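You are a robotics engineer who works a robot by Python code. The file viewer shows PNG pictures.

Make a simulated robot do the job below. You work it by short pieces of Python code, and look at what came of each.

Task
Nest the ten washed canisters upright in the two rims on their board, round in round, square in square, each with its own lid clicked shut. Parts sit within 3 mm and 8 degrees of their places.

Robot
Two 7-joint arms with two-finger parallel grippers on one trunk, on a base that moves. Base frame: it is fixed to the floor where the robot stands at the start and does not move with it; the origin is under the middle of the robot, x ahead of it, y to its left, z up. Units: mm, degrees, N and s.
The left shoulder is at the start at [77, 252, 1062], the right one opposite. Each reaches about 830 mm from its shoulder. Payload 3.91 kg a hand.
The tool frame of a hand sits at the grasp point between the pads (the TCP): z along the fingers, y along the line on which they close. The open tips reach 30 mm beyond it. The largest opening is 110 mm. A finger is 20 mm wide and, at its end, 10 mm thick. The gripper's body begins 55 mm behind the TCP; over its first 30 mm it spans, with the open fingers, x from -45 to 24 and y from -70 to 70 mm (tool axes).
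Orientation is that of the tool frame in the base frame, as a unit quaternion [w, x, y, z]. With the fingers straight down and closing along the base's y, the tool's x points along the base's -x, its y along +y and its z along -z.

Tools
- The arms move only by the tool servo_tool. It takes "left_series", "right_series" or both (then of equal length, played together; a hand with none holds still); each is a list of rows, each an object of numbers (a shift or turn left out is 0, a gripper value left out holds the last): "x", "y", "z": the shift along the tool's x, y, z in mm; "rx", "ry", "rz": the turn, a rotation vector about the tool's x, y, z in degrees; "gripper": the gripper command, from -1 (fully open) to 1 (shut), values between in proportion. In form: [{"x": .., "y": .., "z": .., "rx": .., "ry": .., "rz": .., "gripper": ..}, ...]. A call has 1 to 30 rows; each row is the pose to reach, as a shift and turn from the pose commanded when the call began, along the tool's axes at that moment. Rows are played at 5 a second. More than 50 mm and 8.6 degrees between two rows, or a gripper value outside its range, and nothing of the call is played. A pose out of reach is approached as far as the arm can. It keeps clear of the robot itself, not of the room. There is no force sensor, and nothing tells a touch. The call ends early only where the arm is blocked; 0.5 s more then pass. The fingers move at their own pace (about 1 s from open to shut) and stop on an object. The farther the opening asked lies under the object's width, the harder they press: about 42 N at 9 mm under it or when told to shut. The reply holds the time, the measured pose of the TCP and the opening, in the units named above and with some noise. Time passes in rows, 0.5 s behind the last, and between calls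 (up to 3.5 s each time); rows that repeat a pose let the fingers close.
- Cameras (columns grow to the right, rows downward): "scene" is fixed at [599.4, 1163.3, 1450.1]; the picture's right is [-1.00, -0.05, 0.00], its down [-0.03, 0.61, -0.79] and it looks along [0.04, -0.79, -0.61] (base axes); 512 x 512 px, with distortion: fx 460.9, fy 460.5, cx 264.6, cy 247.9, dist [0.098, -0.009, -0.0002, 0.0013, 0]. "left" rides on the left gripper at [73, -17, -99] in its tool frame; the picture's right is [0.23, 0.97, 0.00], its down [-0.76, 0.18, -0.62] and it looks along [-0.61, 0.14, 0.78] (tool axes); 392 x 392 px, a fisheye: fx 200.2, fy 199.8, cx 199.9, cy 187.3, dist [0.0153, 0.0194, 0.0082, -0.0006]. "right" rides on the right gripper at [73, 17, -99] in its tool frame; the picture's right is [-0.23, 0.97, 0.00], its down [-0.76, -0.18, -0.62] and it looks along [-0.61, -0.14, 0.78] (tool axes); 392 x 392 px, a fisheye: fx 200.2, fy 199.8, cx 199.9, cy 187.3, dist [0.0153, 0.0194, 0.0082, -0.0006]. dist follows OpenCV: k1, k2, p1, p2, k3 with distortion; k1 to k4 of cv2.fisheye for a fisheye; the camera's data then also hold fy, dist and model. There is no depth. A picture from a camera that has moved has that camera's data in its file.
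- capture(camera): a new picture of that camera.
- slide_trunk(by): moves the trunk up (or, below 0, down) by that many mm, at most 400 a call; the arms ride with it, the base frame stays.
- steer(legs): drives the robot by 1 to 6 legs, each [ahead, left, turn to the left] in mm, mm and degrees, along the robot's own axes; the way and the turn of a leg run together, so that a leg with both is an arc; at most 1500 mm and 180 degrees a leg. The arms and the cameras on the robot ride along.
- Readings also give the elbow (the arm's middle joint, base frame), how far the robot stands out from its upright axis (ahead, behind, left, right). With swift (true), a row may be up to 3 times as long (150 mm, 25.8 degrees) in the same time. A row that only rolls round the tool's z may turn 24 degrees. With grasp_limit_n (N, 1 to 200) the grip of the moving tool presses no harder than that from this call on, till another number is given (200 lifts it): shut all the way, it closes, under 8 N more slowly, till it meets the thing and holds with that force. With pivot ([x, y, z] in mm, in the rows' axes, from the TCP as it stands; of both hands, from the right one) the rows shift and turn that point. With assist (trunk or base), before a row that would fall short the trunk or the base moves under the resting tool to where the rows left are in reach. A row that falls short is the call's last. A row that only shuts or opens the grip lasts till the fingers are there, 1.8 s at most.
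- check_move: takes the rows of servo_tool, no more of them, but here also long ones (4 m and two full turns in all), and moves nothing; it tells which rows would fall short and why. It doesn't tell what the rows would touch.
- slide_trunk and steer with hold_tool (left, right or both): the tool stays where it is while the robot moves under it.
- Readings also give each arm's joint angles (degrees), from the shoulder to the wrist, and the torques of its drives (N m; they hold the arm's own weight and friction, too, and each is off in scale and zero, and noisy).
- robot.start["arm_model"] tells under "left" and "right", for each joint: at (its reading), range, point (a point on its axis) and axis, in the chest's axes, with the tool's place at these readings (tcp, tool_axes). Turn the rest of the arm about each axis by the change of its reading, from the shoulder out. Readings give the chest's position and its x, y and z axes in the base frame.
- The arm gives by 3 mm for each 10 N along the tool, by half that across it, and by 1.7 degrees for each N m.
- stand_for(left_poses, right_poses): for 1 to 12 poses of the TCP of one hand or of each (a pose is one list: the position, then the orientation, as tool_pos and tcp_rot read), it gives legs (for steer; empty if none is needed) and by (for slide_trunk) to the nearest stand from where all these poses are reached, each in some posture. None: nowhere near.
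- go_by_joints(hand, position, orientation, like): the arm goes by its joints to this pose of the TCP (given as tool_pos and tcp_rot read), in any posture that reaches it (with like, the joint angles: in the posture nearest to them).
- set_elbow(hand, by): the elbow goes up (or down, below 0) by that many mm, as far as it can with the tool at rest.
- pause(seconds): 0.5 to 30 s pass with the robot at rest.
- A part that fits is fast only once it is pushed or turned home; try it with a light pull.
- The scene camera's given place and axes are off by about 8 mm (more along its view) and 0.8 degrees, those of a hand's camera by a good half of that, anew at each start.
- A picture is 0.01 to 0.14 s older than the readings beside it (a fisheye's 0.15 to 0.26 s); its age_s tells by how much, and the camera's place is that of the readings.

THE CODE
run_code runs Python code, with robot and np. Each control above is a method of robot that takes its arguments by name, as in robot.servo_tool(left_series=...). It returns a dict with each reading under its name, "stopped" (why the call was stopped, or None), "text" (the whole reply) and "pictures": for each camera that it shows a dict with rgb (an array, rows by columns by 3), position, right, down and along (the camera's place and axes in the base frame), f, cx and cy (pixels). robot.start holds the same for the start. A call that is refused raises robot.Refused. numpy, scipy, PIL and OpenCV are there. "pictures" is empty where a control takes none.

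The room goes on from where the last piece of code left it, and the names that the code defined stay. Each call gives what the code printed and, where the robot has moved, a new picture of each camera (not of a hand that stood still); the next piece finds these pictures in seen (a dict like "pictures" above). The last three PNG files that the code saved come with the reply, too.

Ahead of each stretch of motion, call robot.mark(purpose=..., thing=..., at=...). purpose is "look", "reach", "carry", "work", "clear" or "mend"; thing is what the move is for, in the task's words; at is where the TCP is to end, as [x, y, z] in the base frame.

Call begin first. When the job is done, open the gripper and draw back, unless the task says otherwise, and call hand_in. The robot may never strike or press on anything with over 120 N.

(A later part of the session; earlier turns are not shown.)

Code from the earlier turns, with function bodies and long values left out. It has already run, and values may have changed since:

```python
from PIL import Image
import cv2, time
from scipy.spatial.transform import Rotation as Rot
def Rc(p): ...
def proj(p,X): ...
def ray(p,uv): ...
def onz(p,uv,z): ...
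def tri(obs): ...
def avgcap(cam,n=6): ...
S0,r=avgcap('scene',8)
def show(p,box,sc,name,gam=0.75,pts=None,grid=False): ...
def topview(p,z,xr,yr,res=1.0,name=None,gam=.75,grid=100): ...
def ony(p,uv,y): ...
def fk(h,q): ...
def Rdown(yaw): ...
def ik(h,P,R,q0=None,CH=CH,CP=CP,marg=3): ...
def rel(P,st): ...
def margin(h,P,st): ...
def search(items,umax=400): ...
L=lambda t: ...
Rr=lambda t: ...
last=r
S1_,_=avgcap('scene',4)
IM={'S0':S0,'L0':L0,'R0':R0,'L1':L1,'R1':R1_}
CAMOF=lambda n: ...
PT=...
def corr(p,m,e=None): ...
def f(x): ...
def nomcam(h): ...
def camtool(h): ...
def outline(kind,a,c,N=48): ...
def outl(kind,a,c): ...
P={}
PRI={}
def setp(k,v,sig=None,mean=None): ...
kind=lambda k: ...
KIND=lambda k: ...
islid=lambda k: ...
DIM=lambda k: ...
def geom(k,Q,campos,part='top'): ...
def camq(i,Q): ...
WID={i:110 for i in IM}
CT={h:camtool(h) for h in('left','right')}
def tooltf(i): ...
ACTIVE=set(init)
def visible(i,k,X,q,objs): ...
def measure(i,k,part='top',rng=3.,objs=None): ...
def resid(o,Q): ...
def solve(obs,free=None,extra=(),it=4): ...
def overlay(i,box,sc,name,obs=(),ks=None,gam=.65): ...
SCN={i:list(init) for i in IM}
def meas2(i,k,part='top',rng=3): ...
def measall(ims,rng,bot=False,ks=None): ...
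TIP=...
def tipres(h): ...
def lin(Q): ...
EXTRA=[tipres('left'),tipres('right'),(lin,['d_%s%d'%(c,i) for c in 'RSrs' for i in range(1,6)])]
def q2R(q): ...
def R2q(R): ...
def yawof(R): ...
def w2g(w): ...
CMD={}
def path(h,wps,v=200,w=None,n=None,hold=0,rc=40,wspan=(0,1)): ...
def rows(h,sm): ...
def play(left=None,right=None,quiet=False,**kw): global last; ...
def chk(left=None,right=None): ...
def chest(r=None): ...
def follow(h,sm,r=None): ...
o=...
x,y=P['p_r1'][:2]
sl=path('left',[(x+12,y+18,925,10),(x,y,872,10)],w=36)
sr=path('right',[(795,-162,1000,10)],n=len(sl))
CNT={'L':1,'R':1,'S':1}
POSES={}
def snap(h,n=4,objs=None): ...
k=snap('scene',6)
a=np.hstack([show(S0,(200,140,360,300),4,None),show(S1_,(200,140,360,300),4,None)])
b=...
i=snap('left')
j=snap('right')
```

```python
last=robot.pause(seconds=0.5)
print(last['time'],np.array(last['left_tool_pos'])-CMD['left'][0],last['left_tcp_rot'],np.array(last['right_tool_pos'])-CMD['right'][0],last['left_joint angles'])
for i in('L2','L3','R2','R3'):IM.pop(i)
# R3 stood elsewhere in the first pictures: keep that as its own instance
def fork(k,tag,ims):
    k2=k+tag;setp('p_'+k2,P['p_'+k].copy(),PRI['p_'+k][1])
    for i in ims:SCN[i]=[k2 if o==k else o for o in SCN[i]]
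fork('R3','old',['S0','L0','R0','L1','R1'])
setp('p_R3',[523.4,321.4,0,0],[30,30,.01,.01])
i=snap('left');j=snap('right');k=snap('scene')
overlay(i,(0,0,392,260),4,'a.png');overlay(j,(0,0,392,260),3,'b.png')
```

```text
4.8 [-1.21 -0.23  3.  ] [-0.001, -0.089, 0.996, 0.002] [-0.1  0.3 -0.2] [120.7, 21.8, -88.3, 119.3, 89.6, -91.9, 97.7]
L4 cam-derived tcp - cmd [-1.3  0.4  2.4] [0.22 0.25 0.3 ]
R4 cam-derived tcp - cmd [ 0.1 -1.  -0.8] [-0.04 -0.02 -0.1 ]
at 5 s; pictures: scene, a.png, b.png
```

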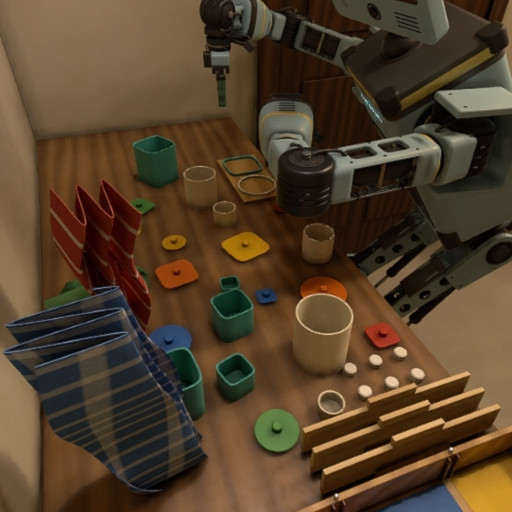

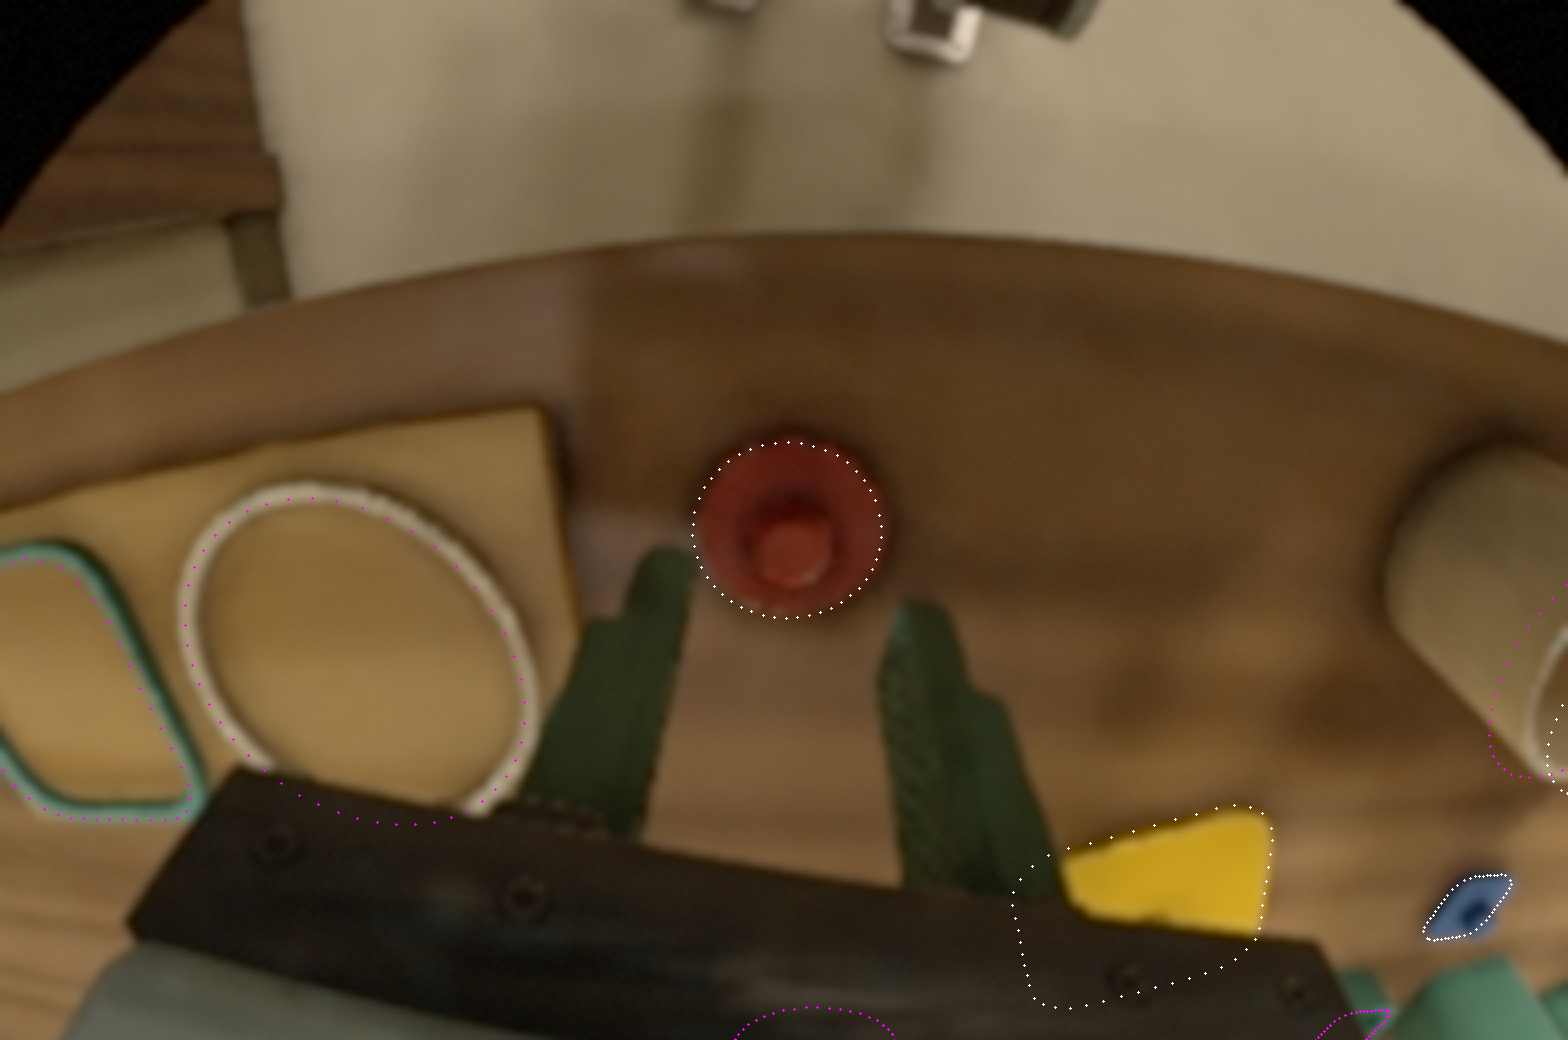

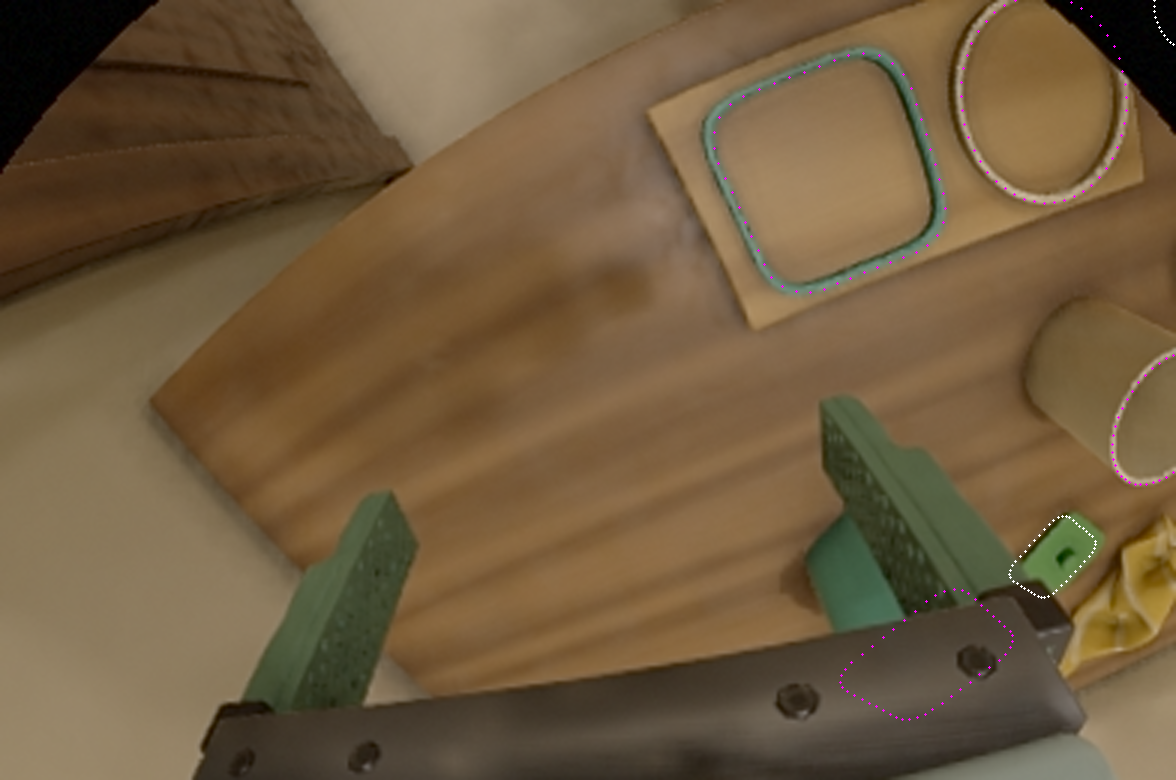

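```python
print(k)
show(IM[k],(280,200,360,280),8,'c.png',grid=10)
def armmask(i):
    d=np.abs(cv2.GaussianBlur(IM[i]['rgb']/(IM[i]['rgb'].sum(2,keepdims=True)+10)-S0['rgb']/(S0['rgb'].sum(2,keepdims=True)+10),(0,0),1)).sum(2)
    return d
SCN[k]=['R3','R2','R4','R5','s5','r5','S3','S2']
P['p_R3'][:2]=onz(camq(k,P),[(318,231.2)],859)[0,:2]
P['p_s3'][:2]+=[-2,5]
use=['S0','L0','R0','L1','R1','L4','R4',k]
for rng in(3,2.5,2,1.5):
    obs=measall(use,rng,True);sd=solve(obs,extra=EXTRA,it=2)
for kk in sorted(sd):
    if kk[0] in 'egm' or kk in('p_r1','p_R3','p_s3','d_r1','d_R1','p_R1','d_rimR','d_rimS'):print(kk,P[kk],sd[kk])
overlay('L4',(0,60,392,260),4,'a.png',obs);overlay(k,(200,140,360,300),6,'b.png',obs)
```

```text
S3
d_R1 [19.51  6.   20.41] [0.13 3.   0.55]
d_r1 [21.62  8.    0.  ] [0.1  3.   0.01]
d_rimR [50.7  10.   15.81] [0.14 3.   0.44]
d_rimS [48.99 23.16 16.6 ] [0.16 0.68 0.5 ]
e_L0 [ 0.65  1.27 -0.76  0.1  -0.04 -0.06] [0.5  0.47 0.47 0.08 0.07 0.06]
e_L1 [-0.26 -0.29  0.74 -0.06 -0.05 -0.01] [0.51 0.53 0.44 0.08 0.07 0.06]
e_L4 [ 0.69 -0.54 -0.05 -0.06  0.06  0.08] [0.45 0.42 0.46 0.09 0.07 0.07]
e_R0 [-0.06 -0.1  -0.24 -0.02  0.04  0.02] [0.64 0.65 0.65 0.09 0.08 0.09]
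e_R1 [-1.36 -0.9   0.72 -0.01 -0.09 -0.  ] [0.5  0.5  0.52 0.08 0.08 0.08]
e_R4 [ 0.48  0.55 -0.52  0.    0.09 -0.06] [0.57 0.58 0.56 0.09 0.08 0.08]
e_S0 [ 0.  0. -0.  0.  0. -0.] [0.01 0.01 0.01 0.   0.   0.  ]
e_S3 [-0. -0.  0. -0. -0.  0.] [0.01 0.01 0.01 0.   0.   0.  ]
g [799.38 802.82   1.9    2.95] [0.88 0.83 0.3  0.35]
m_left [ 1.65  3.8   3.25 -0.45 -0.25  0.19] [0.36 0.36 0.61 0.1  0.09 0.09]
m_right [-1.11  0.24 -1.12  0.07  0.12 -0.21] [0.42 0.45 0.62 0.13 0.11 0.1 ]
m_scene [ 8.95  0.59 -2.58  0.05  0.03  1.06] [1.94 1.37 2.44 0.06 0.09 0.07]
p_R1 [506.44 731.02   0.     0.  ] [1.15 1.41 0.01 0.01]
p_R3 [517.77 333.08  -0.    -0.  ] [0.65 0.76 0.01 0.01]
p_r1 [602.76 151.11   0.     0.  ] [0.52 0.44 0.01 0.01]
p_s3 [970.98 179.3   62.7    0.  ] [1.19 1.04 1.76 0.01]
at 5 s; pictures: c.png, a.png, b.png
```

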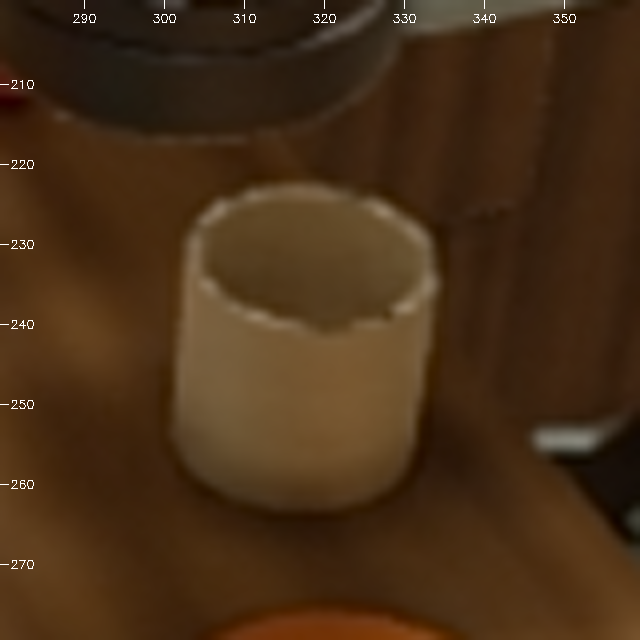

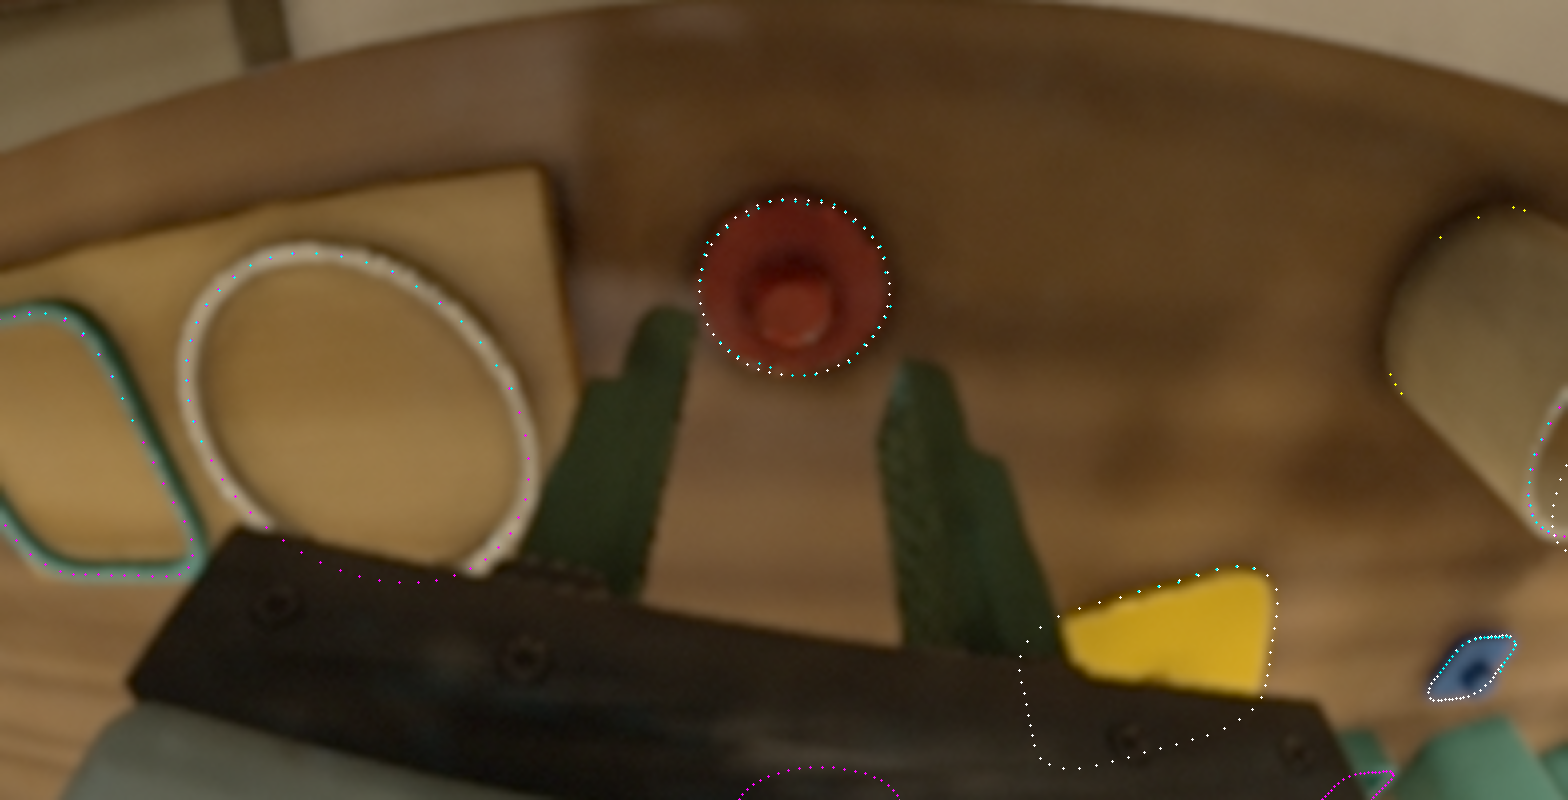

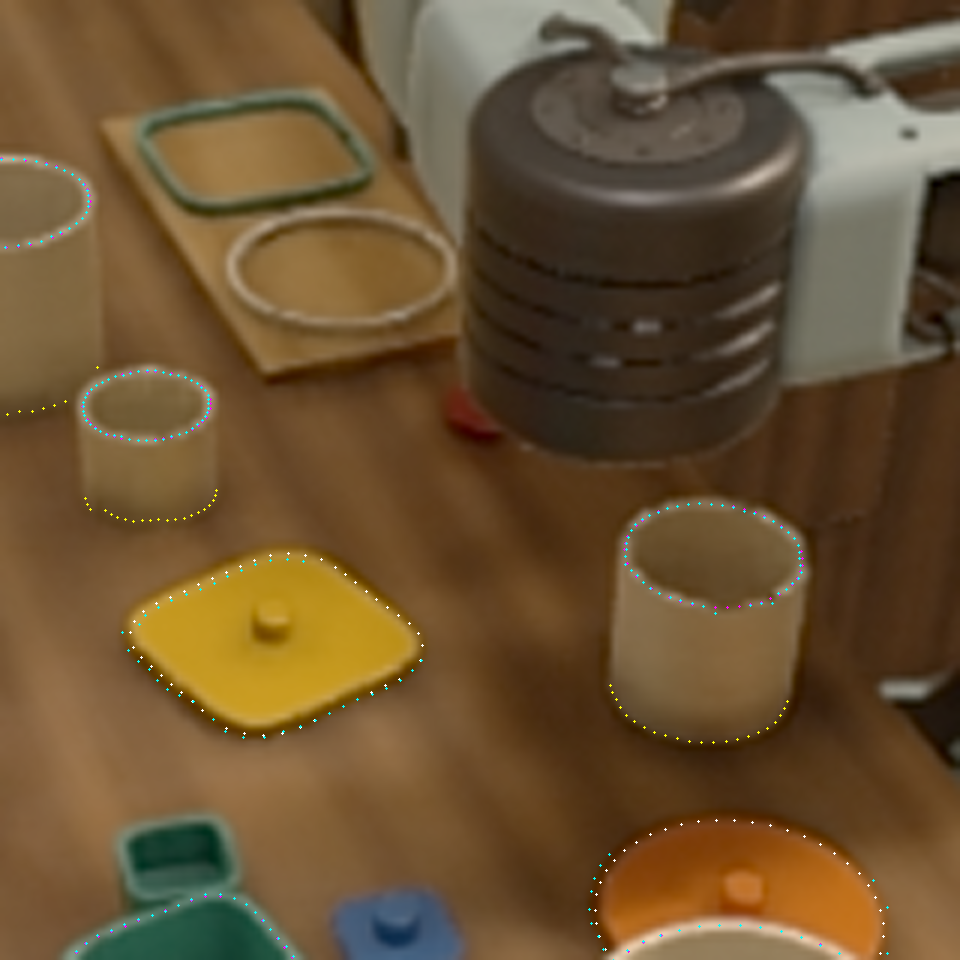

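```python
PT['L4']={'r1':(198.5,138.5),'s1':(369.5,228.5)}
for kk in('r1','s5','r2','s4','r5','s1'):
    X,e=tri([(camq(i,P),PT[i][kk]) for i in PT if kk in PT[i]]);print(kk,X,P['p_'+kk][:2],np.round(e,1))
    z=[]
    for i in PT:
        if kk in PT[i]:
            q=camq(i,P);r_=ray(q,PT[i][kk])[0];d=P['p_'+kk][:2]-q['position'][:2];t=d@r_[:2]/(r_[:2]@r_[:2]);z.append((i,round(q['position'][2]+t*r_[2],1)))
    print('   ',z)
for kk in('bA','bB','bC','bD'):print(kk,tri([(camq(i,P),PT[i][kk]) for i in PT if kk in PT[i]]))
show(IM['L4'],(165,100,235,165),14,'a.png',.5,grid=5)
```

```text
r1 [601.86 150.67 813.59] [602.76 151.11] [2.2 0.4 3.4 1.1 2. ]
    [('S0', np.float64(816.4)), ('L0', np.float64(811.3)), ('R0', np.float64(809.4)), ('R1', np.float64(812.0)), ('L4', np.float64(816.1))]
s5 [681.98 322.95 812.21] [680.34 323.77] [0.1 0.5 1.3 0.8]
    [('S0', np.float64(812.9)), ('L0', np.float64(813.9)), ('L1', np.float64(813.8)), ('R1', np.float64(811.7))]
r2 [846.73 323.25 812.19] [845.21 323.66] [1.3 1.1 0.5 1.7]
    [('S0', np.float64(814.1)), ('R0', np.float64(813.0)), ('L1', np.float64(814.9)), ('R1', np.float64(810.5))]
s4 [816.3  430.54 814.01] [816.36 431.35] [1.4 0.7 0.8]
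    [('S0', np.float64(815.7)), ('L1', np.float64(812.3)), ('R1', np.float64(813.2))]
r5 [506.19 463.16 813.44] [507.89 464.85] [0.7 1.2 1.3]
    [('S0', np.float64(816.1)), ('L0', np.float64(810.5)), ('L1', np.float64(813.0))]
s1 [622.73 484.23 810.49] [623.23 485.82] [2.1 0.8 1.6 2.7]
    [('S0', np.float64(814.3)), ('L0', np.float64(809.5)), ('L1', np.float64(810.8)), ('L4', np.float64(807.1))]
bA (array([702.81, 138.97, 806.11]), [np.float64(0.9149283260766773), np.float64(0.20116153319432367), np.float64(0.8381183000039438), np.float64(1.0437133023372267)])
bB (array([595.45,  88.57, 806.36]), [np.float64(0.2892846391002261), np.float64(0.28958948659792616)])
bC (array([ 702.24, -138.81,  805.96]), [np.float64(0.40282427083952266), np.float64(0.6431703013850889), np.float64(0.8392862498966973)])
bD (array([808.81, -86.52, 806.9 ]), [np.float64(0.42862437298429396), np.float64(0.4313777139194375)])
at 5 s; pictures: a.png
```

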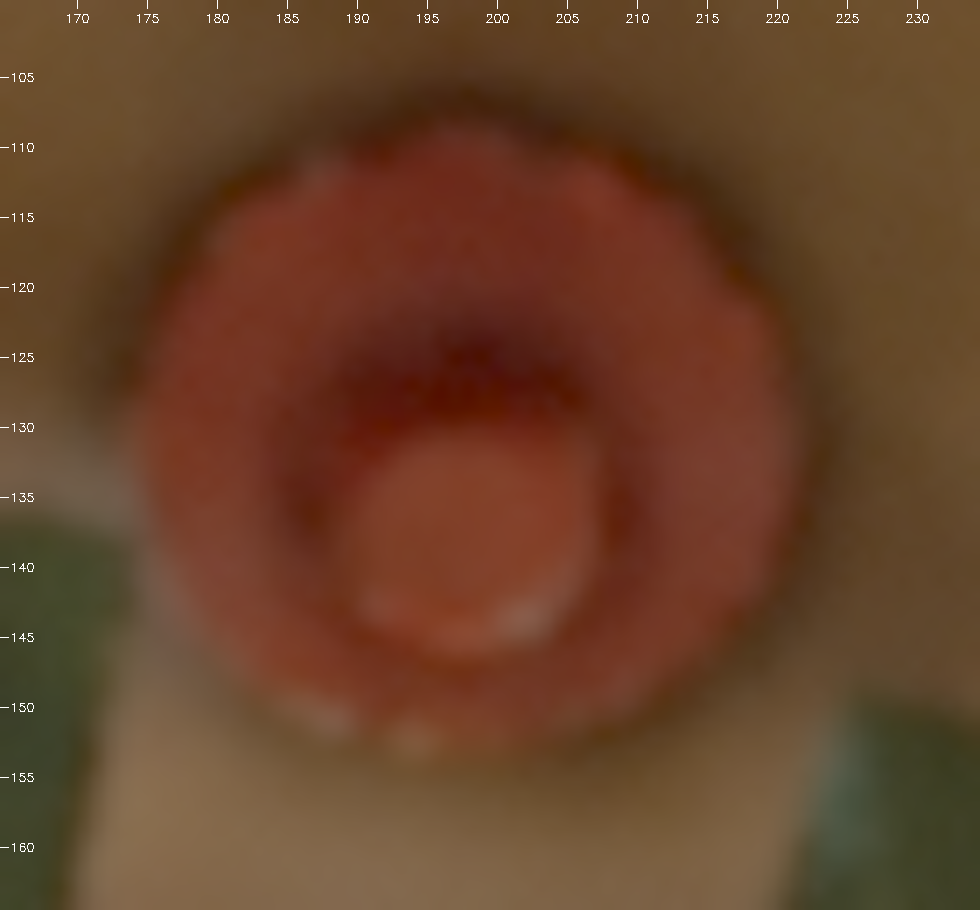

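```python
def tcp_of(i):
    h=CAMOF(i);q=corr(IM[i],np.zeros(6),P['e_'+i]);Rt=Rc(q).T@Rc(CT[h]);return Rt,q['position']-Rt@CT[h]['position']
def off_of(i):
    Rt,pt=tcp_of(i);R0,p0=POSES[i]['cmd'];return pt-p0,np.degrees(Rot.from_matrix(Rt@R0.T).as_rotvec())
e,er=off_of('L4');print(e,er)
ZG=835.0
x,y=P['p_r1'][:2]
tg=np.array([x,y,ZG])-e
sl=path('left',[(*tg,10)],v=100)
sl+=[(sl[-1][0],36),(sl[-1][0],0)]
robot.mark(purpose='reach',thing='lid of the smallest round canister',at=[float(x),float(y),ZG])
r=play(sl)
i=snap('left')
overlay(i,(130,100,270,230),9,'a.png',ks=['r1'],gam=.5)
```

```text
[-0.63 -0.29  2.28] [0.11 0.27 0.33]
left t 6.2 cmd [603.4 151.4 832.7] 10.0 err [ 0.6 -0.1  6.7] [ 0.01 -0.11  0.1 ] w 13.9 q [117.1, 21.9, -91.1, 118.9, 84.3, -89.6, 97.2] tq [11.37, -0.58, 2.92, 0.09, -0.25, 0.38, 0.14] elbow [556.6, 456.1, 1032.7] chest [289.2, 54.4, 1074.5]
L5 cam-derived tcp - cmd [-0.3 -0.9  6.8] [ 0.13 -0.07  0.15]
at 6 s; pictures: scene, left, a.png
```

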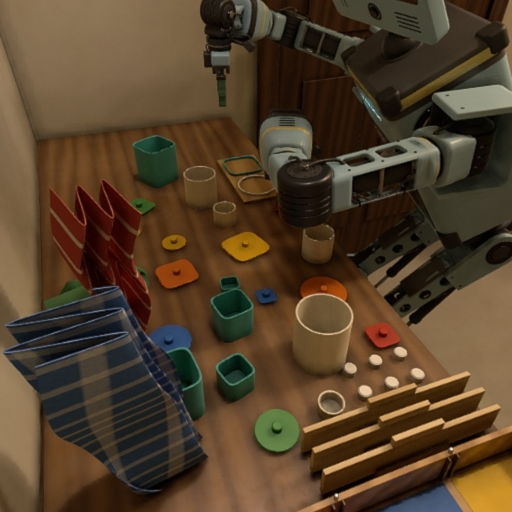

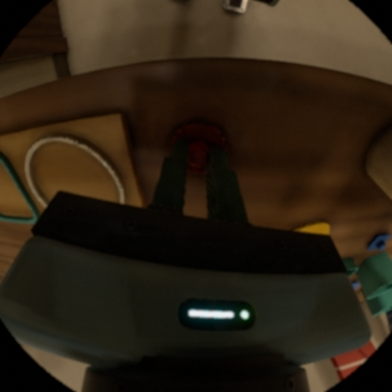

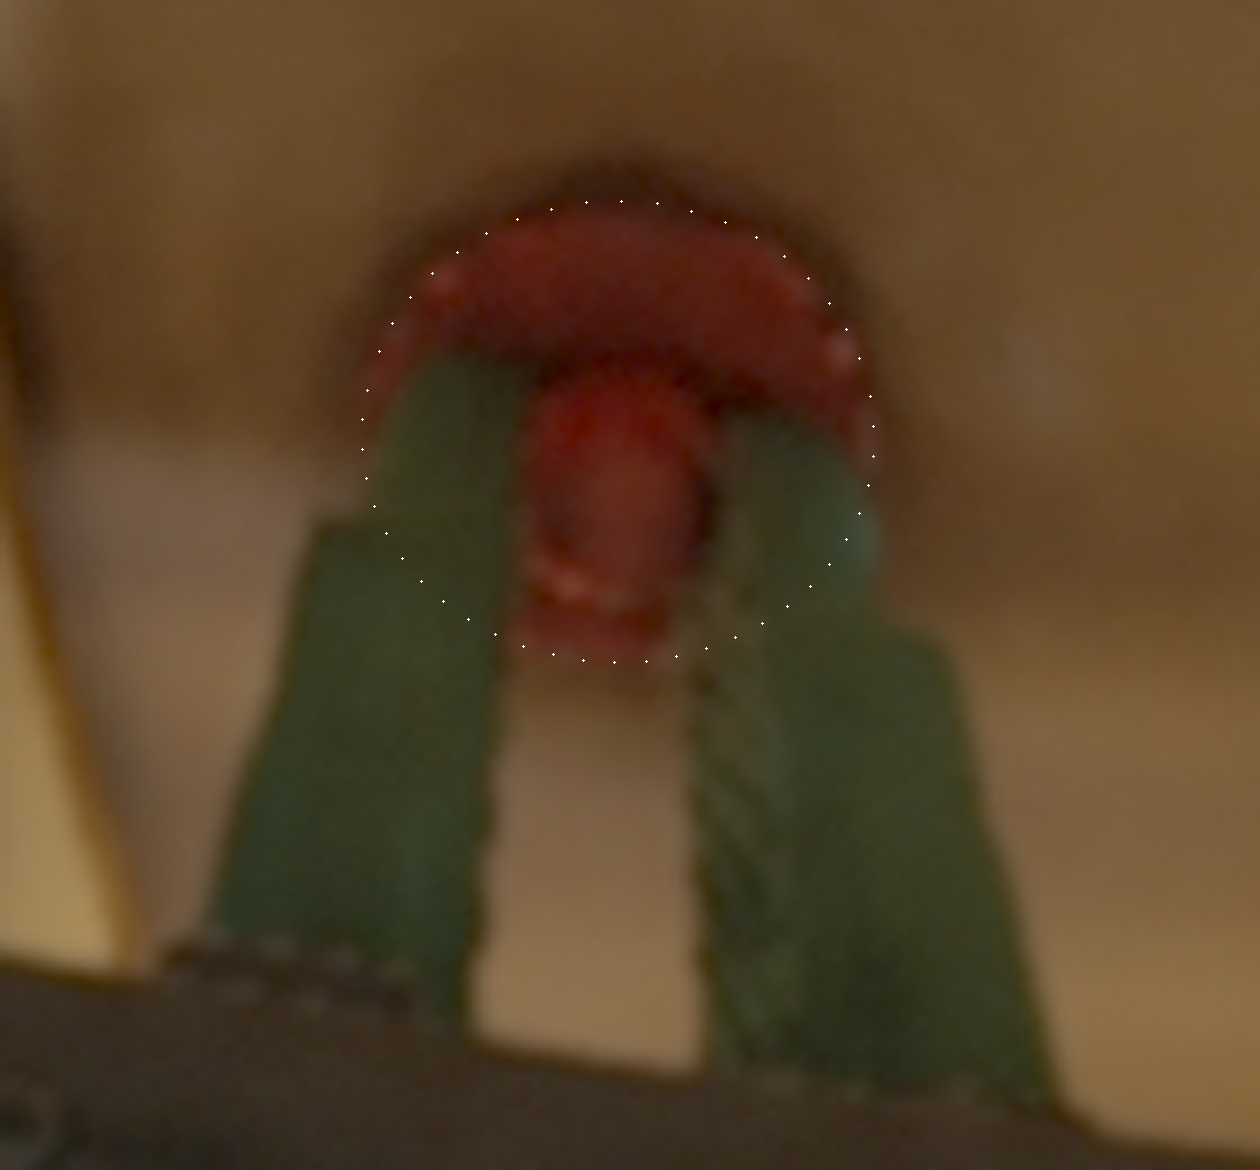

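```python
c=corr(CT['left'],P['m_left'])
for w in(36.2,13.9):
    for z in(30,35):print(w,z,proj(c,[[9.4,-w/2,z],[-9.4,-w/2,z],[9.4,w/2,z],[-9.4,w/2,z]]).round(1).tolist())
a=np.hstack([show(IM['L4'],(150,110,250,200),7,None,.45,grid=10),show(IM['L5'],(150,110,250,200),7,None,.45,grid=10)])
Image.fromarray(a).save('a.png')
overlay('L5',(0,60,392,260),4,'b.png',gam=.5)
def jac(h,r):
    C,c=chest(r);q=np.array(r[h+'_joint angles']);p0=C@fk(h,q)[0];J=[]
    for j in range(7):
        q2=q.copy();q2[j]+=.01;J.append((C@fk(h,q2)[0]-p0)/np.radians(.01)/1000)
    return np.array(J)
J=jac('left',last);dt=np.array([11.37,-0.58,2.92,0.09,-0.25,0.38,0.14])-[16.43,0.21,7.49,0.67,-0.12,0.1,0.15]
print(J,np.linalg.lstsq(J,-dt,rcond=None))
C,c=chest();print(C@fk('left',last['left_joint angles'])[0]+c)
```

```text
36.2 30 [[175.0, 137.5], [170.8, 160.0], [224.7, 148.1], [217.5, 169.3]]
36.2 35 [[175.8, 134.7], [171.6, 156.7], [224.0, 145.1], [217.1, 165.9]]
13.9 30 [[190.6, 140.6], [185.4, 162.8], [209.8, 144.7], [203.4, 166.4]]
13.9 35 [[190.9, 137.8], [185.8, 159.5], [209.5, 141.8], [203.3, 163.0]]
[[ 0.22  0.04  0.31]
 [ 0.15  0.36 -0.02]
 [ 0.13 -0.16  0.31]
 [-0.3  -0.06  0.03]
 [-0.19 -0.01 -0.  ]
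 [ 0.01 -0.19  0.  ]
 [ 0.   -0.    0.  ]] (array([-0.7 ,  2.9 , 16.41]), array([0.1]), np.int32(3), array([0.55, 0.49, 0.25]))
[605.25 150.13 840.34]
at 6 s; pictures: a.png, b.png
```

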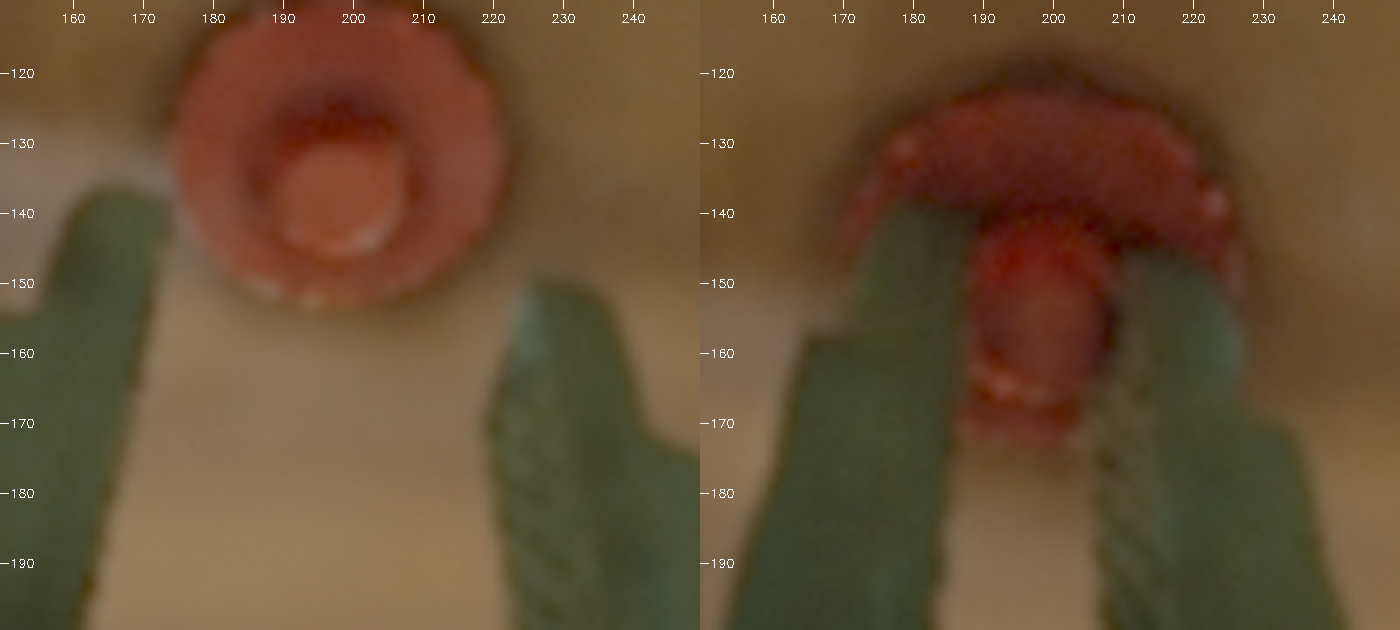

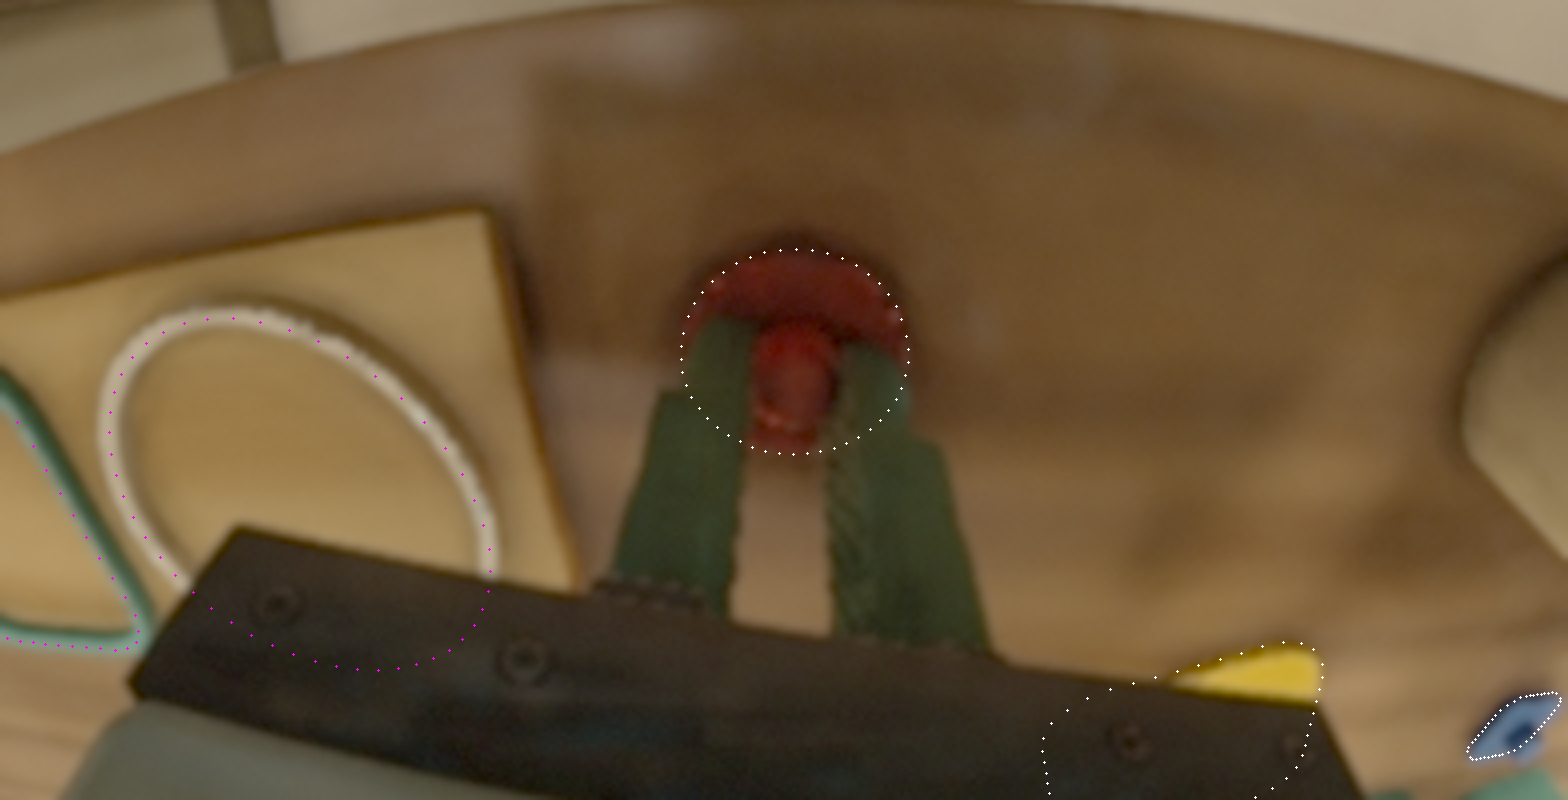

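```python
q=camq('S0',P)
b=onz(q,[(301.5,451)],799)[0];r_=ray(q,[(302.5,429)])[0];t=(b[:2]-q['position'][:2])@r_[:2]/(r_[:2]@r_[:2]);zr=q['position'][2]+t*r_[2]
print('rack',b,zr,onz(q,[(302.5,429),(368,403),(468,372)],zr),onz(q,[(367,398),(415,383)],zr+15))
ZG=839.8
x,y=P['p_R1'][:2];p0=CMD['left'][0]
sl=path('left',[(p0[0],p0[1],900,10),(585,300,975,22),(x+2,y-6,978,55),(x,y,922,55)],v=220,hold=1,rc=50)
chk(sl)
robot.mark(purpose='carry',thing='lid of the smallest round canister',at=[float(x),float(y),860])
r=play(sl)
i=snap('left');k=snap('scene')
overlay(i,(0,0,392,260),4,'a.png',gam=.5);overlay(k,(270,320,400,450),8,'b.png')
```

```text
rack [551.07 801.52 799.  ] 854.7361245357832 [[552.94 801.32 854.74]
 [457.31 752.47 854.74]
 [297.25 682.58 854.74]] [[461.1  754.79 869.74]
 [387.5  722.53 869.74]]
20 every row is in reach
left t 10.5 cmd [506.4 731.  922. ] 55.0 err [-0.7 -2.1  1.3] [ 0.26  0.   -0.08] w 13.9 q [114.7, 93.3, -73.2, 91.4, 90.4, -99.0, 43.1] tq [6.88, 1.72, 7.96, 0.24, -0.12, 0.05, 0.15] elbow [216.9, 633.0, 1062.8] chest [290.2, 55.5, 1068.8]
L6 cam-derived tcp - cmd [-2.5 -3.5  3.2] [0.3  0.13 0.1 ]
at 11 s; pictures: scene, left, a.png, b.png
```

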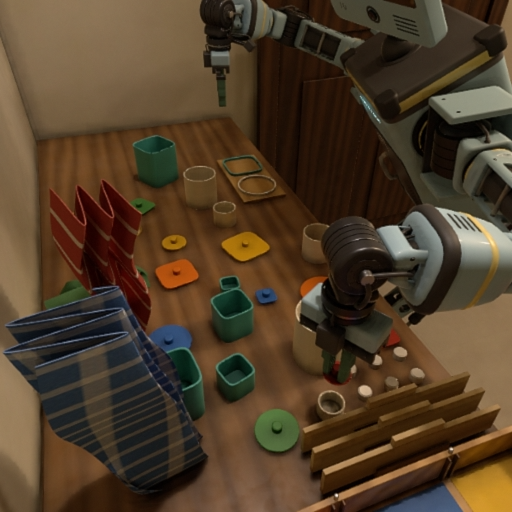

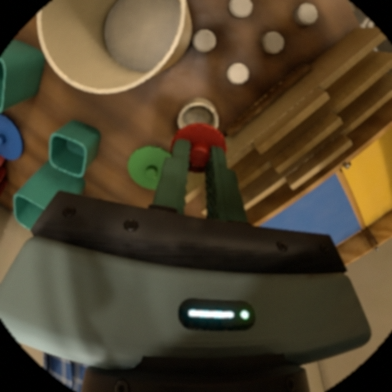

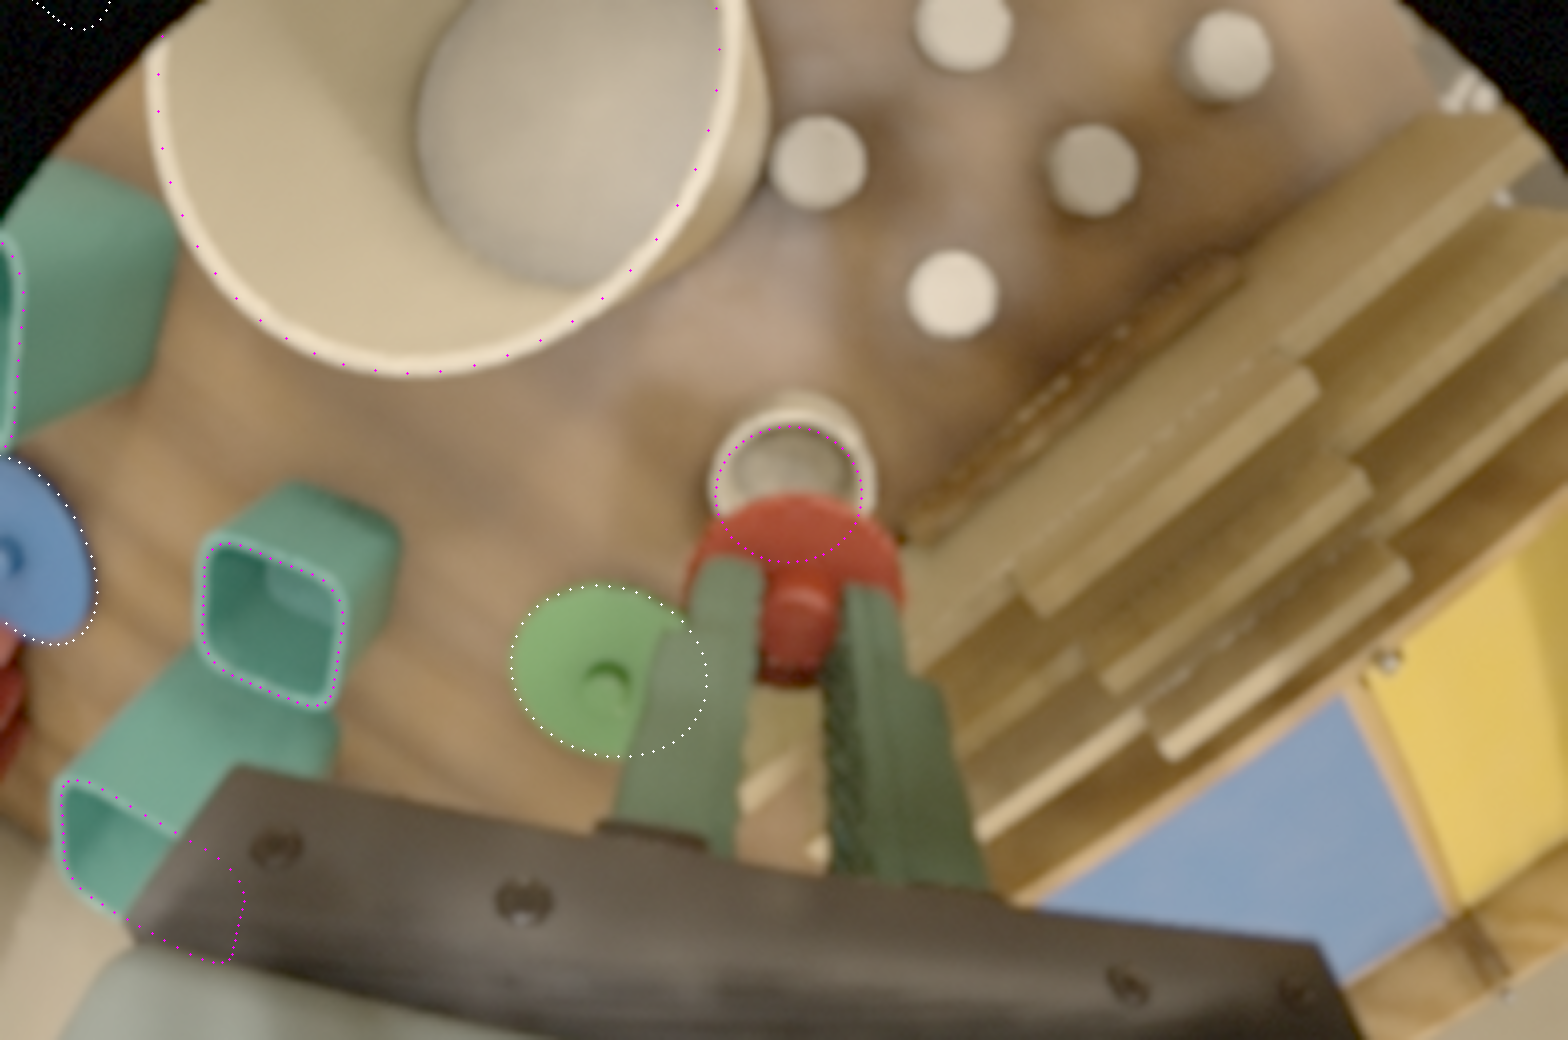

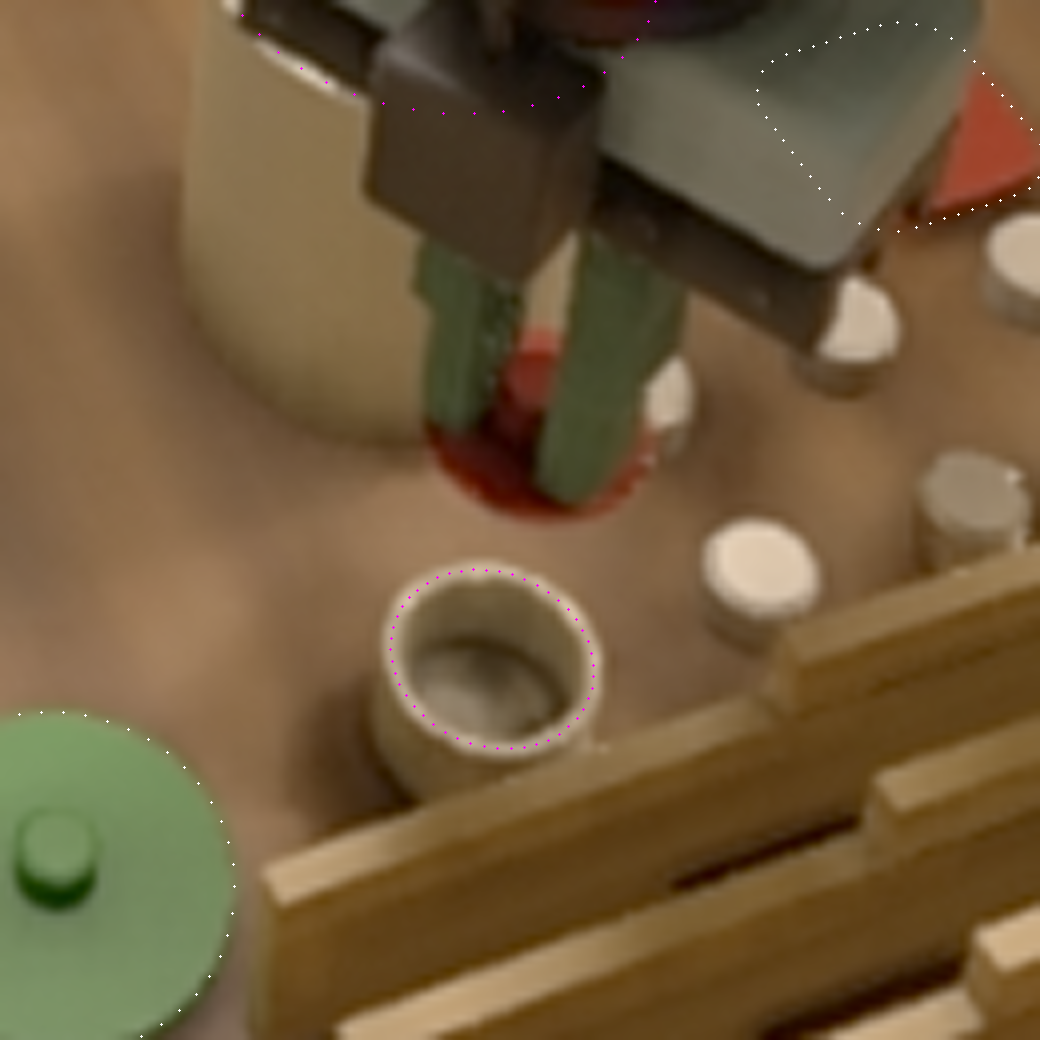

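```python
setp('gap',[1.0],[1.])
TIP2={'left':[(36.2,[(173.4,137.6),(225.5,149.0),(218.6,169.5)])],'right':[]}
def tipres(h):
    def f(Q):
        w=Q['wt'][0];g=Q['gap'][0];c=corr(CT[h],Q['m_'+h])
        o=[((proj(c,[[w,-55-g,30],[-w,-55-g,30],[w,55+g,30],[-w,55+g,30]])-TIP[h])/.6).ravel()]
        for W,uv in TIP2[h]:o.append(((proj(c,[[w,-W/2-g,30],[w,W/2+g,30],[-w,W/2+g,30]])-uv)/.6).ravel())
        return np.concatenate(o)
    return (f,['m_'+h,'wt','gap'])
EXTRA[0]=tipres('left');EXTRA[1]=tipres('right')
def reavg(i):
    # hand pose: mean of the two given estimates
    h=CAMOF(i);(Ra,pa),(Rb,pb)=POSES[i]['cam'],POSES[i]['read'];Rt=Rot.from_matrix([Ra,Rb]).mean().as_matrix();pt=(pa+pb)/2
    IM[i]['position']=pt+Rt@CT[h]['position'];IM[i]['right'],IM[i]['down'],IM[i]['along']=Rc(CT[h])@Rt.T
for i in POSES:reavg(i)
_vis=visible
HELDIN={}  # picture -> (lid key, z of lid top in tool frame)
def visible(i,k,X,q,objs):
    ok=_vis(i,k,X,q,objs)
    if i in HELDIN:
        Rt,pt=tooltf(i);a,zt,zb=HELDIN[i];c=(q['position']-pt)@Rt;T=(X-pt)@Rt
        for z in np.linspace(zt,zb,6):
            t=(z-c[2])/(T[:,2]-c[2]);H=c+(T-c)*t[:,None];ok&=~((t<1)&(np.hypot(H[:,0],H[:,1])<a+3))
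    return ok
fork('r1','old',['S0','L0','R0','L1','R1','L4','R4','S3'])
ACTIVE.discard('r1')
for i in('L5','L6'):SCN[i]=[o for o in SCN[i] if o!='r1'];HELDIN[i]=(22,33,40)
SCN['S4']=['R1','r3','S2','S3','R2','R4','rimR','rimS','S1']
P['p_R1'][:2]+=[-2,-1]
use=['S0','L0','R0','L1','R1','L4','R4','S3','L5','L6','S4']
for rng in(3,2.5,2,1.5):
    obs=measall(use,rng,True);sd=solve(obs,extra=EXTRA,it=2)
for kk in sorted(sd):
    if kk[0] in 'egmw' or kk in('p_r1old','d_r1','d_R1','p_R1','d_R5','p_R5'):print(kk,P[kk],sd[kk])
overlay('L6',(0,0,392,260),4,'a.png',obs)
def handpic(i,k,zg,yaw=0.):
    """the picture seen in a frame that rides with the hand: TCP at (0,0,zg), yaw 0"""
    h=CAMOF(i);j=i+'h';p=dict(IM[i]);Rt=Rdown(0)
    p['position']=np.array([0,0,zg])+Rt@CT[h]['position'];p['right'],p['down'],p['along']=Rc(CT[h])@Rt.T
    IM[j]=p;WID[j]=WID[i];setp('e_'+j,np.zeros(6),[.001]*6);kh=k+'h';SCN[j]=[kh]
    if 'p_'+kh not in P:setp('p_'+kh,[0,0,yaw,0],[5,1,10 if kind(k)=='s' else .01,.01])
    return j,kh
for i in('L5','L6'):
  for dz in (0,3):
    j,kh=handpic(i,'r1',839.8);P['p_'+kh][3]=dz;PRI['p_'+kh][0][3]=dz
    for rng in(4,3,2):
        o=measall([j],rng);s_=solve(o,free=lambda k:k=='p_'+kh)
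    print(i,dz,P['p_'+kh],s_,np.std(resid(o[0],P))*.6)
overlay(j,(150,100,250,190),12,'b.png',o)
```

```text
Traceback (most recent call last):
  File "code25", line 16, in <module>
    for i in POSES:reavg(i)
                   ~~~~~^^^
  File "code25", line 15, in reavg
    IM[i]['position']=pt+Rt@CT[h]['position'];IM[i]['right'],IM[i]['down'],IM[i]['along']=Rc(CT[h])@Rt.T
    ~~^^^
KeyError: 'L2'
at 11 s; pictures: none, as the robot has not moved
```

```python
for i in POSES:
    if i in IM:reavg(i)
_vis=visible
HELDIN={}
def visible(i,k,X,q,objs):
    ok=_vis(i,k,X,q,objs)
    if i in HELDIN:
        Rt,pt=tooltf(i);a,zt,zb=HELDIN[i];c=(q['position']-pt)@Rt;T=(X-pt)@Rt
        for z in np.linspace(zt,zb,6):
            t=(z-c[2])/(T[:,2]-c[2]);H=c+(T-c)*t[:,None];ok&=~((t<1)&(np.hypot(H[:,0],H[:,1])<a+3))
    return ok
fork('r1','old',['S0','L0','R0','L1','R1','L4','R4','S3'])
ACTIVE.discard('r1')
for i in('L5','L6'):SCN[i]=[o for o in SCN[i] if o!='r1'];HELDIN[i]=(22,33,40)
SCN['S4']=['R1','r3','S2','S3','R2','R4','rimR','rimS','S1']
P['p_R1'][:2]+=[-2,-1]
use=['S0','L0','R0','L1','R1','L4','R4','S3','L5','L6','S4']
for rng in(3,2.5,2,1.5):
    obs=measall(use,rng,True);sd=solve(obs,extra=EXTRA,it=2)
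for kk in sorted(sd):
    if kk[0] in 'egmw' or kk in('p_r1old','d_r1','d_R1','p_R1','d_R5','p_R5'):print(kk,P[kk],sd[kk])
overlay('L6',(0,0,392,260),4,'a.png',obs)
def handpic(i,k,zg,yaw=0.):
    """the picture seen in a frame that rides with the hand: TCP at (0,0,zg), yaw 0"""
    h=CAMOF(i);j=i+'h';p=dict(IM[i]);Rt=Rdown(0)
    p['position']=np.array([0,0,zg])+Rt@CT[h]['position'];p['right'],p['down'],p['along']=Rc(CT[h])@Rt.T
    IM[j]=p;WID[j]=WID[i];setp('e_'+j,np.zeros(6),[.001]*6);kh=k+'h';SCN[j]=[kh]
    if 'p_'+kh not in P:setp('p_'+kh,[0,0,yaw,0],[5,1,10 if kind(k)=='s' else .01,.01])
    return j,kh
for i in('L5','L6'):
  for dz in (0,3):
    j,kh=handpic(i,'r1',839.8);P['p_'+kh][3]=dz;PRI['p_'+kh][0][3]=dz
    for rng in(4,3,2):
        o=measall([j],rng);s_=solve(o,free=lambda k:k=='p_'+kh)
    print(i,dz,P['p_'+kh],s_,np.std(resid(o[0],P))*.6)
overlay(j,(150,100,250,190),12,'b.png',o)
```

```text
d_R1 [19.58  6.   19.01] [0.09 3.   0.45]
d_R5 [ 45.63  14.   100.02] [0.13 3.   0.42]
d_r1 [21.47  8.    0.  ] [0.1  3.   0.01]
e_L0 [ 0.76  1.   -0.53  0.09  0.03 -0.06] [0.47 0.43 0.45 0.08 0.06 0.06]
e_L1 [-0.61 -0.4   0.85 -0.08  0.02 -0.04] [0.43 0.43 0.38 0.07 0.06 0.06]
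e_L4 [ 0.53 -0.22  0.05 -0.05  0.06  0.06] [0.41 0.4  0.4  0.09 0.07 0.06]
e_L5 [-0.   -0.43 -0.22 -0.05  0.04  0.11] [0.44 0.47 0.45 0.09 0.08 0.07]
e_L6 [ 0.33  0.28 -0.29  0.04 -0.17 -0.04] [0.59 0.61 0.46 0.09 0.07 0.08]
e_R0 [ 0.08 -0.06 -0.09  0.01  0.03  0.  ] [0.63 0.64 0.64 0.09 0.08 0.09]
e_R1 [-1.35 -0.68  0.64 -0.03 -0.08  0.02] [0.5  0.49 0.51 0.08 0.08 0.08]
e_R4 [ 0.44  0.52 -0.56 -0.01  0.08 -0.05] [0.56 0.55 0.55 0.09 0.08 0.08]
e_S0 [ 0. -0.  0. -0.  0.  0.] [0.01 0.01 0.01 0.   0.   0.  ]
e_S3 [-0. -0.  0. -0. -0.  0.] [0.01 0.01 0.01 0.   0.   0.  ]
e_S4 [-0.  0. -0.  0. -0. -0.] [0.01 0.01 0.01 0.   0.   0.  ]
g [801.39 805.81   2.18   3.05] [1.31 1.29 0.27 0.32]
gap [0.79] [0.39]
m_left [ 1.18  4.13  1.54 -0.51 -0.41  0.24] [0.29 0.36 1.22 0.09 0.07 0.07]
m_right [-0.96  0.56 -3.04  0.08  0.15 -0.19] [0.42 0.47 1.2  0.12 0.11 0.09]
m_scene [10.97 -0.97 -2.5   0.04  0.06  1.1 ] [1.32 1.44 1.53 0.05 0.06 0.06]
p_R1 [504.59 729.07   0.    -0.  ] [0.74 0.88 0.01 0.01]
p_R5 [518.39 618.55  -0.     0.  ] [0.68 0.73 0.01 0.01]
p_r1old [601.44 150.62   0.    -0.  ] [0.69 0.38 0.01 0.01]
wt [9.41] [0.18]
L5 0 [-1.   -1.18 -0.   -0.  ] {'p_r1h': array([0.19, 0.2 , 0.01, 0.01])} 0.8938287421037348
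L5 3 [-1.55 -0.96 -0.    3.  ] {'p_r1h': array([0.18, 0.22, 0.01, 0.01])} 0.8179406759497196
L6 0 [-1.01  0.36 -0.   -0.  ] {'p_r1h': array([0.14, 0.2 , 0.01, 0.01])} 0.43163435061682137
L6 3 [-1.91  0.16 -0.    3.  ] {'p_r1h': array([0.14, 0.18, 0.01, 0.01])} 0.3981571629580542
at 11 s; pictures: a.png, b.png
```

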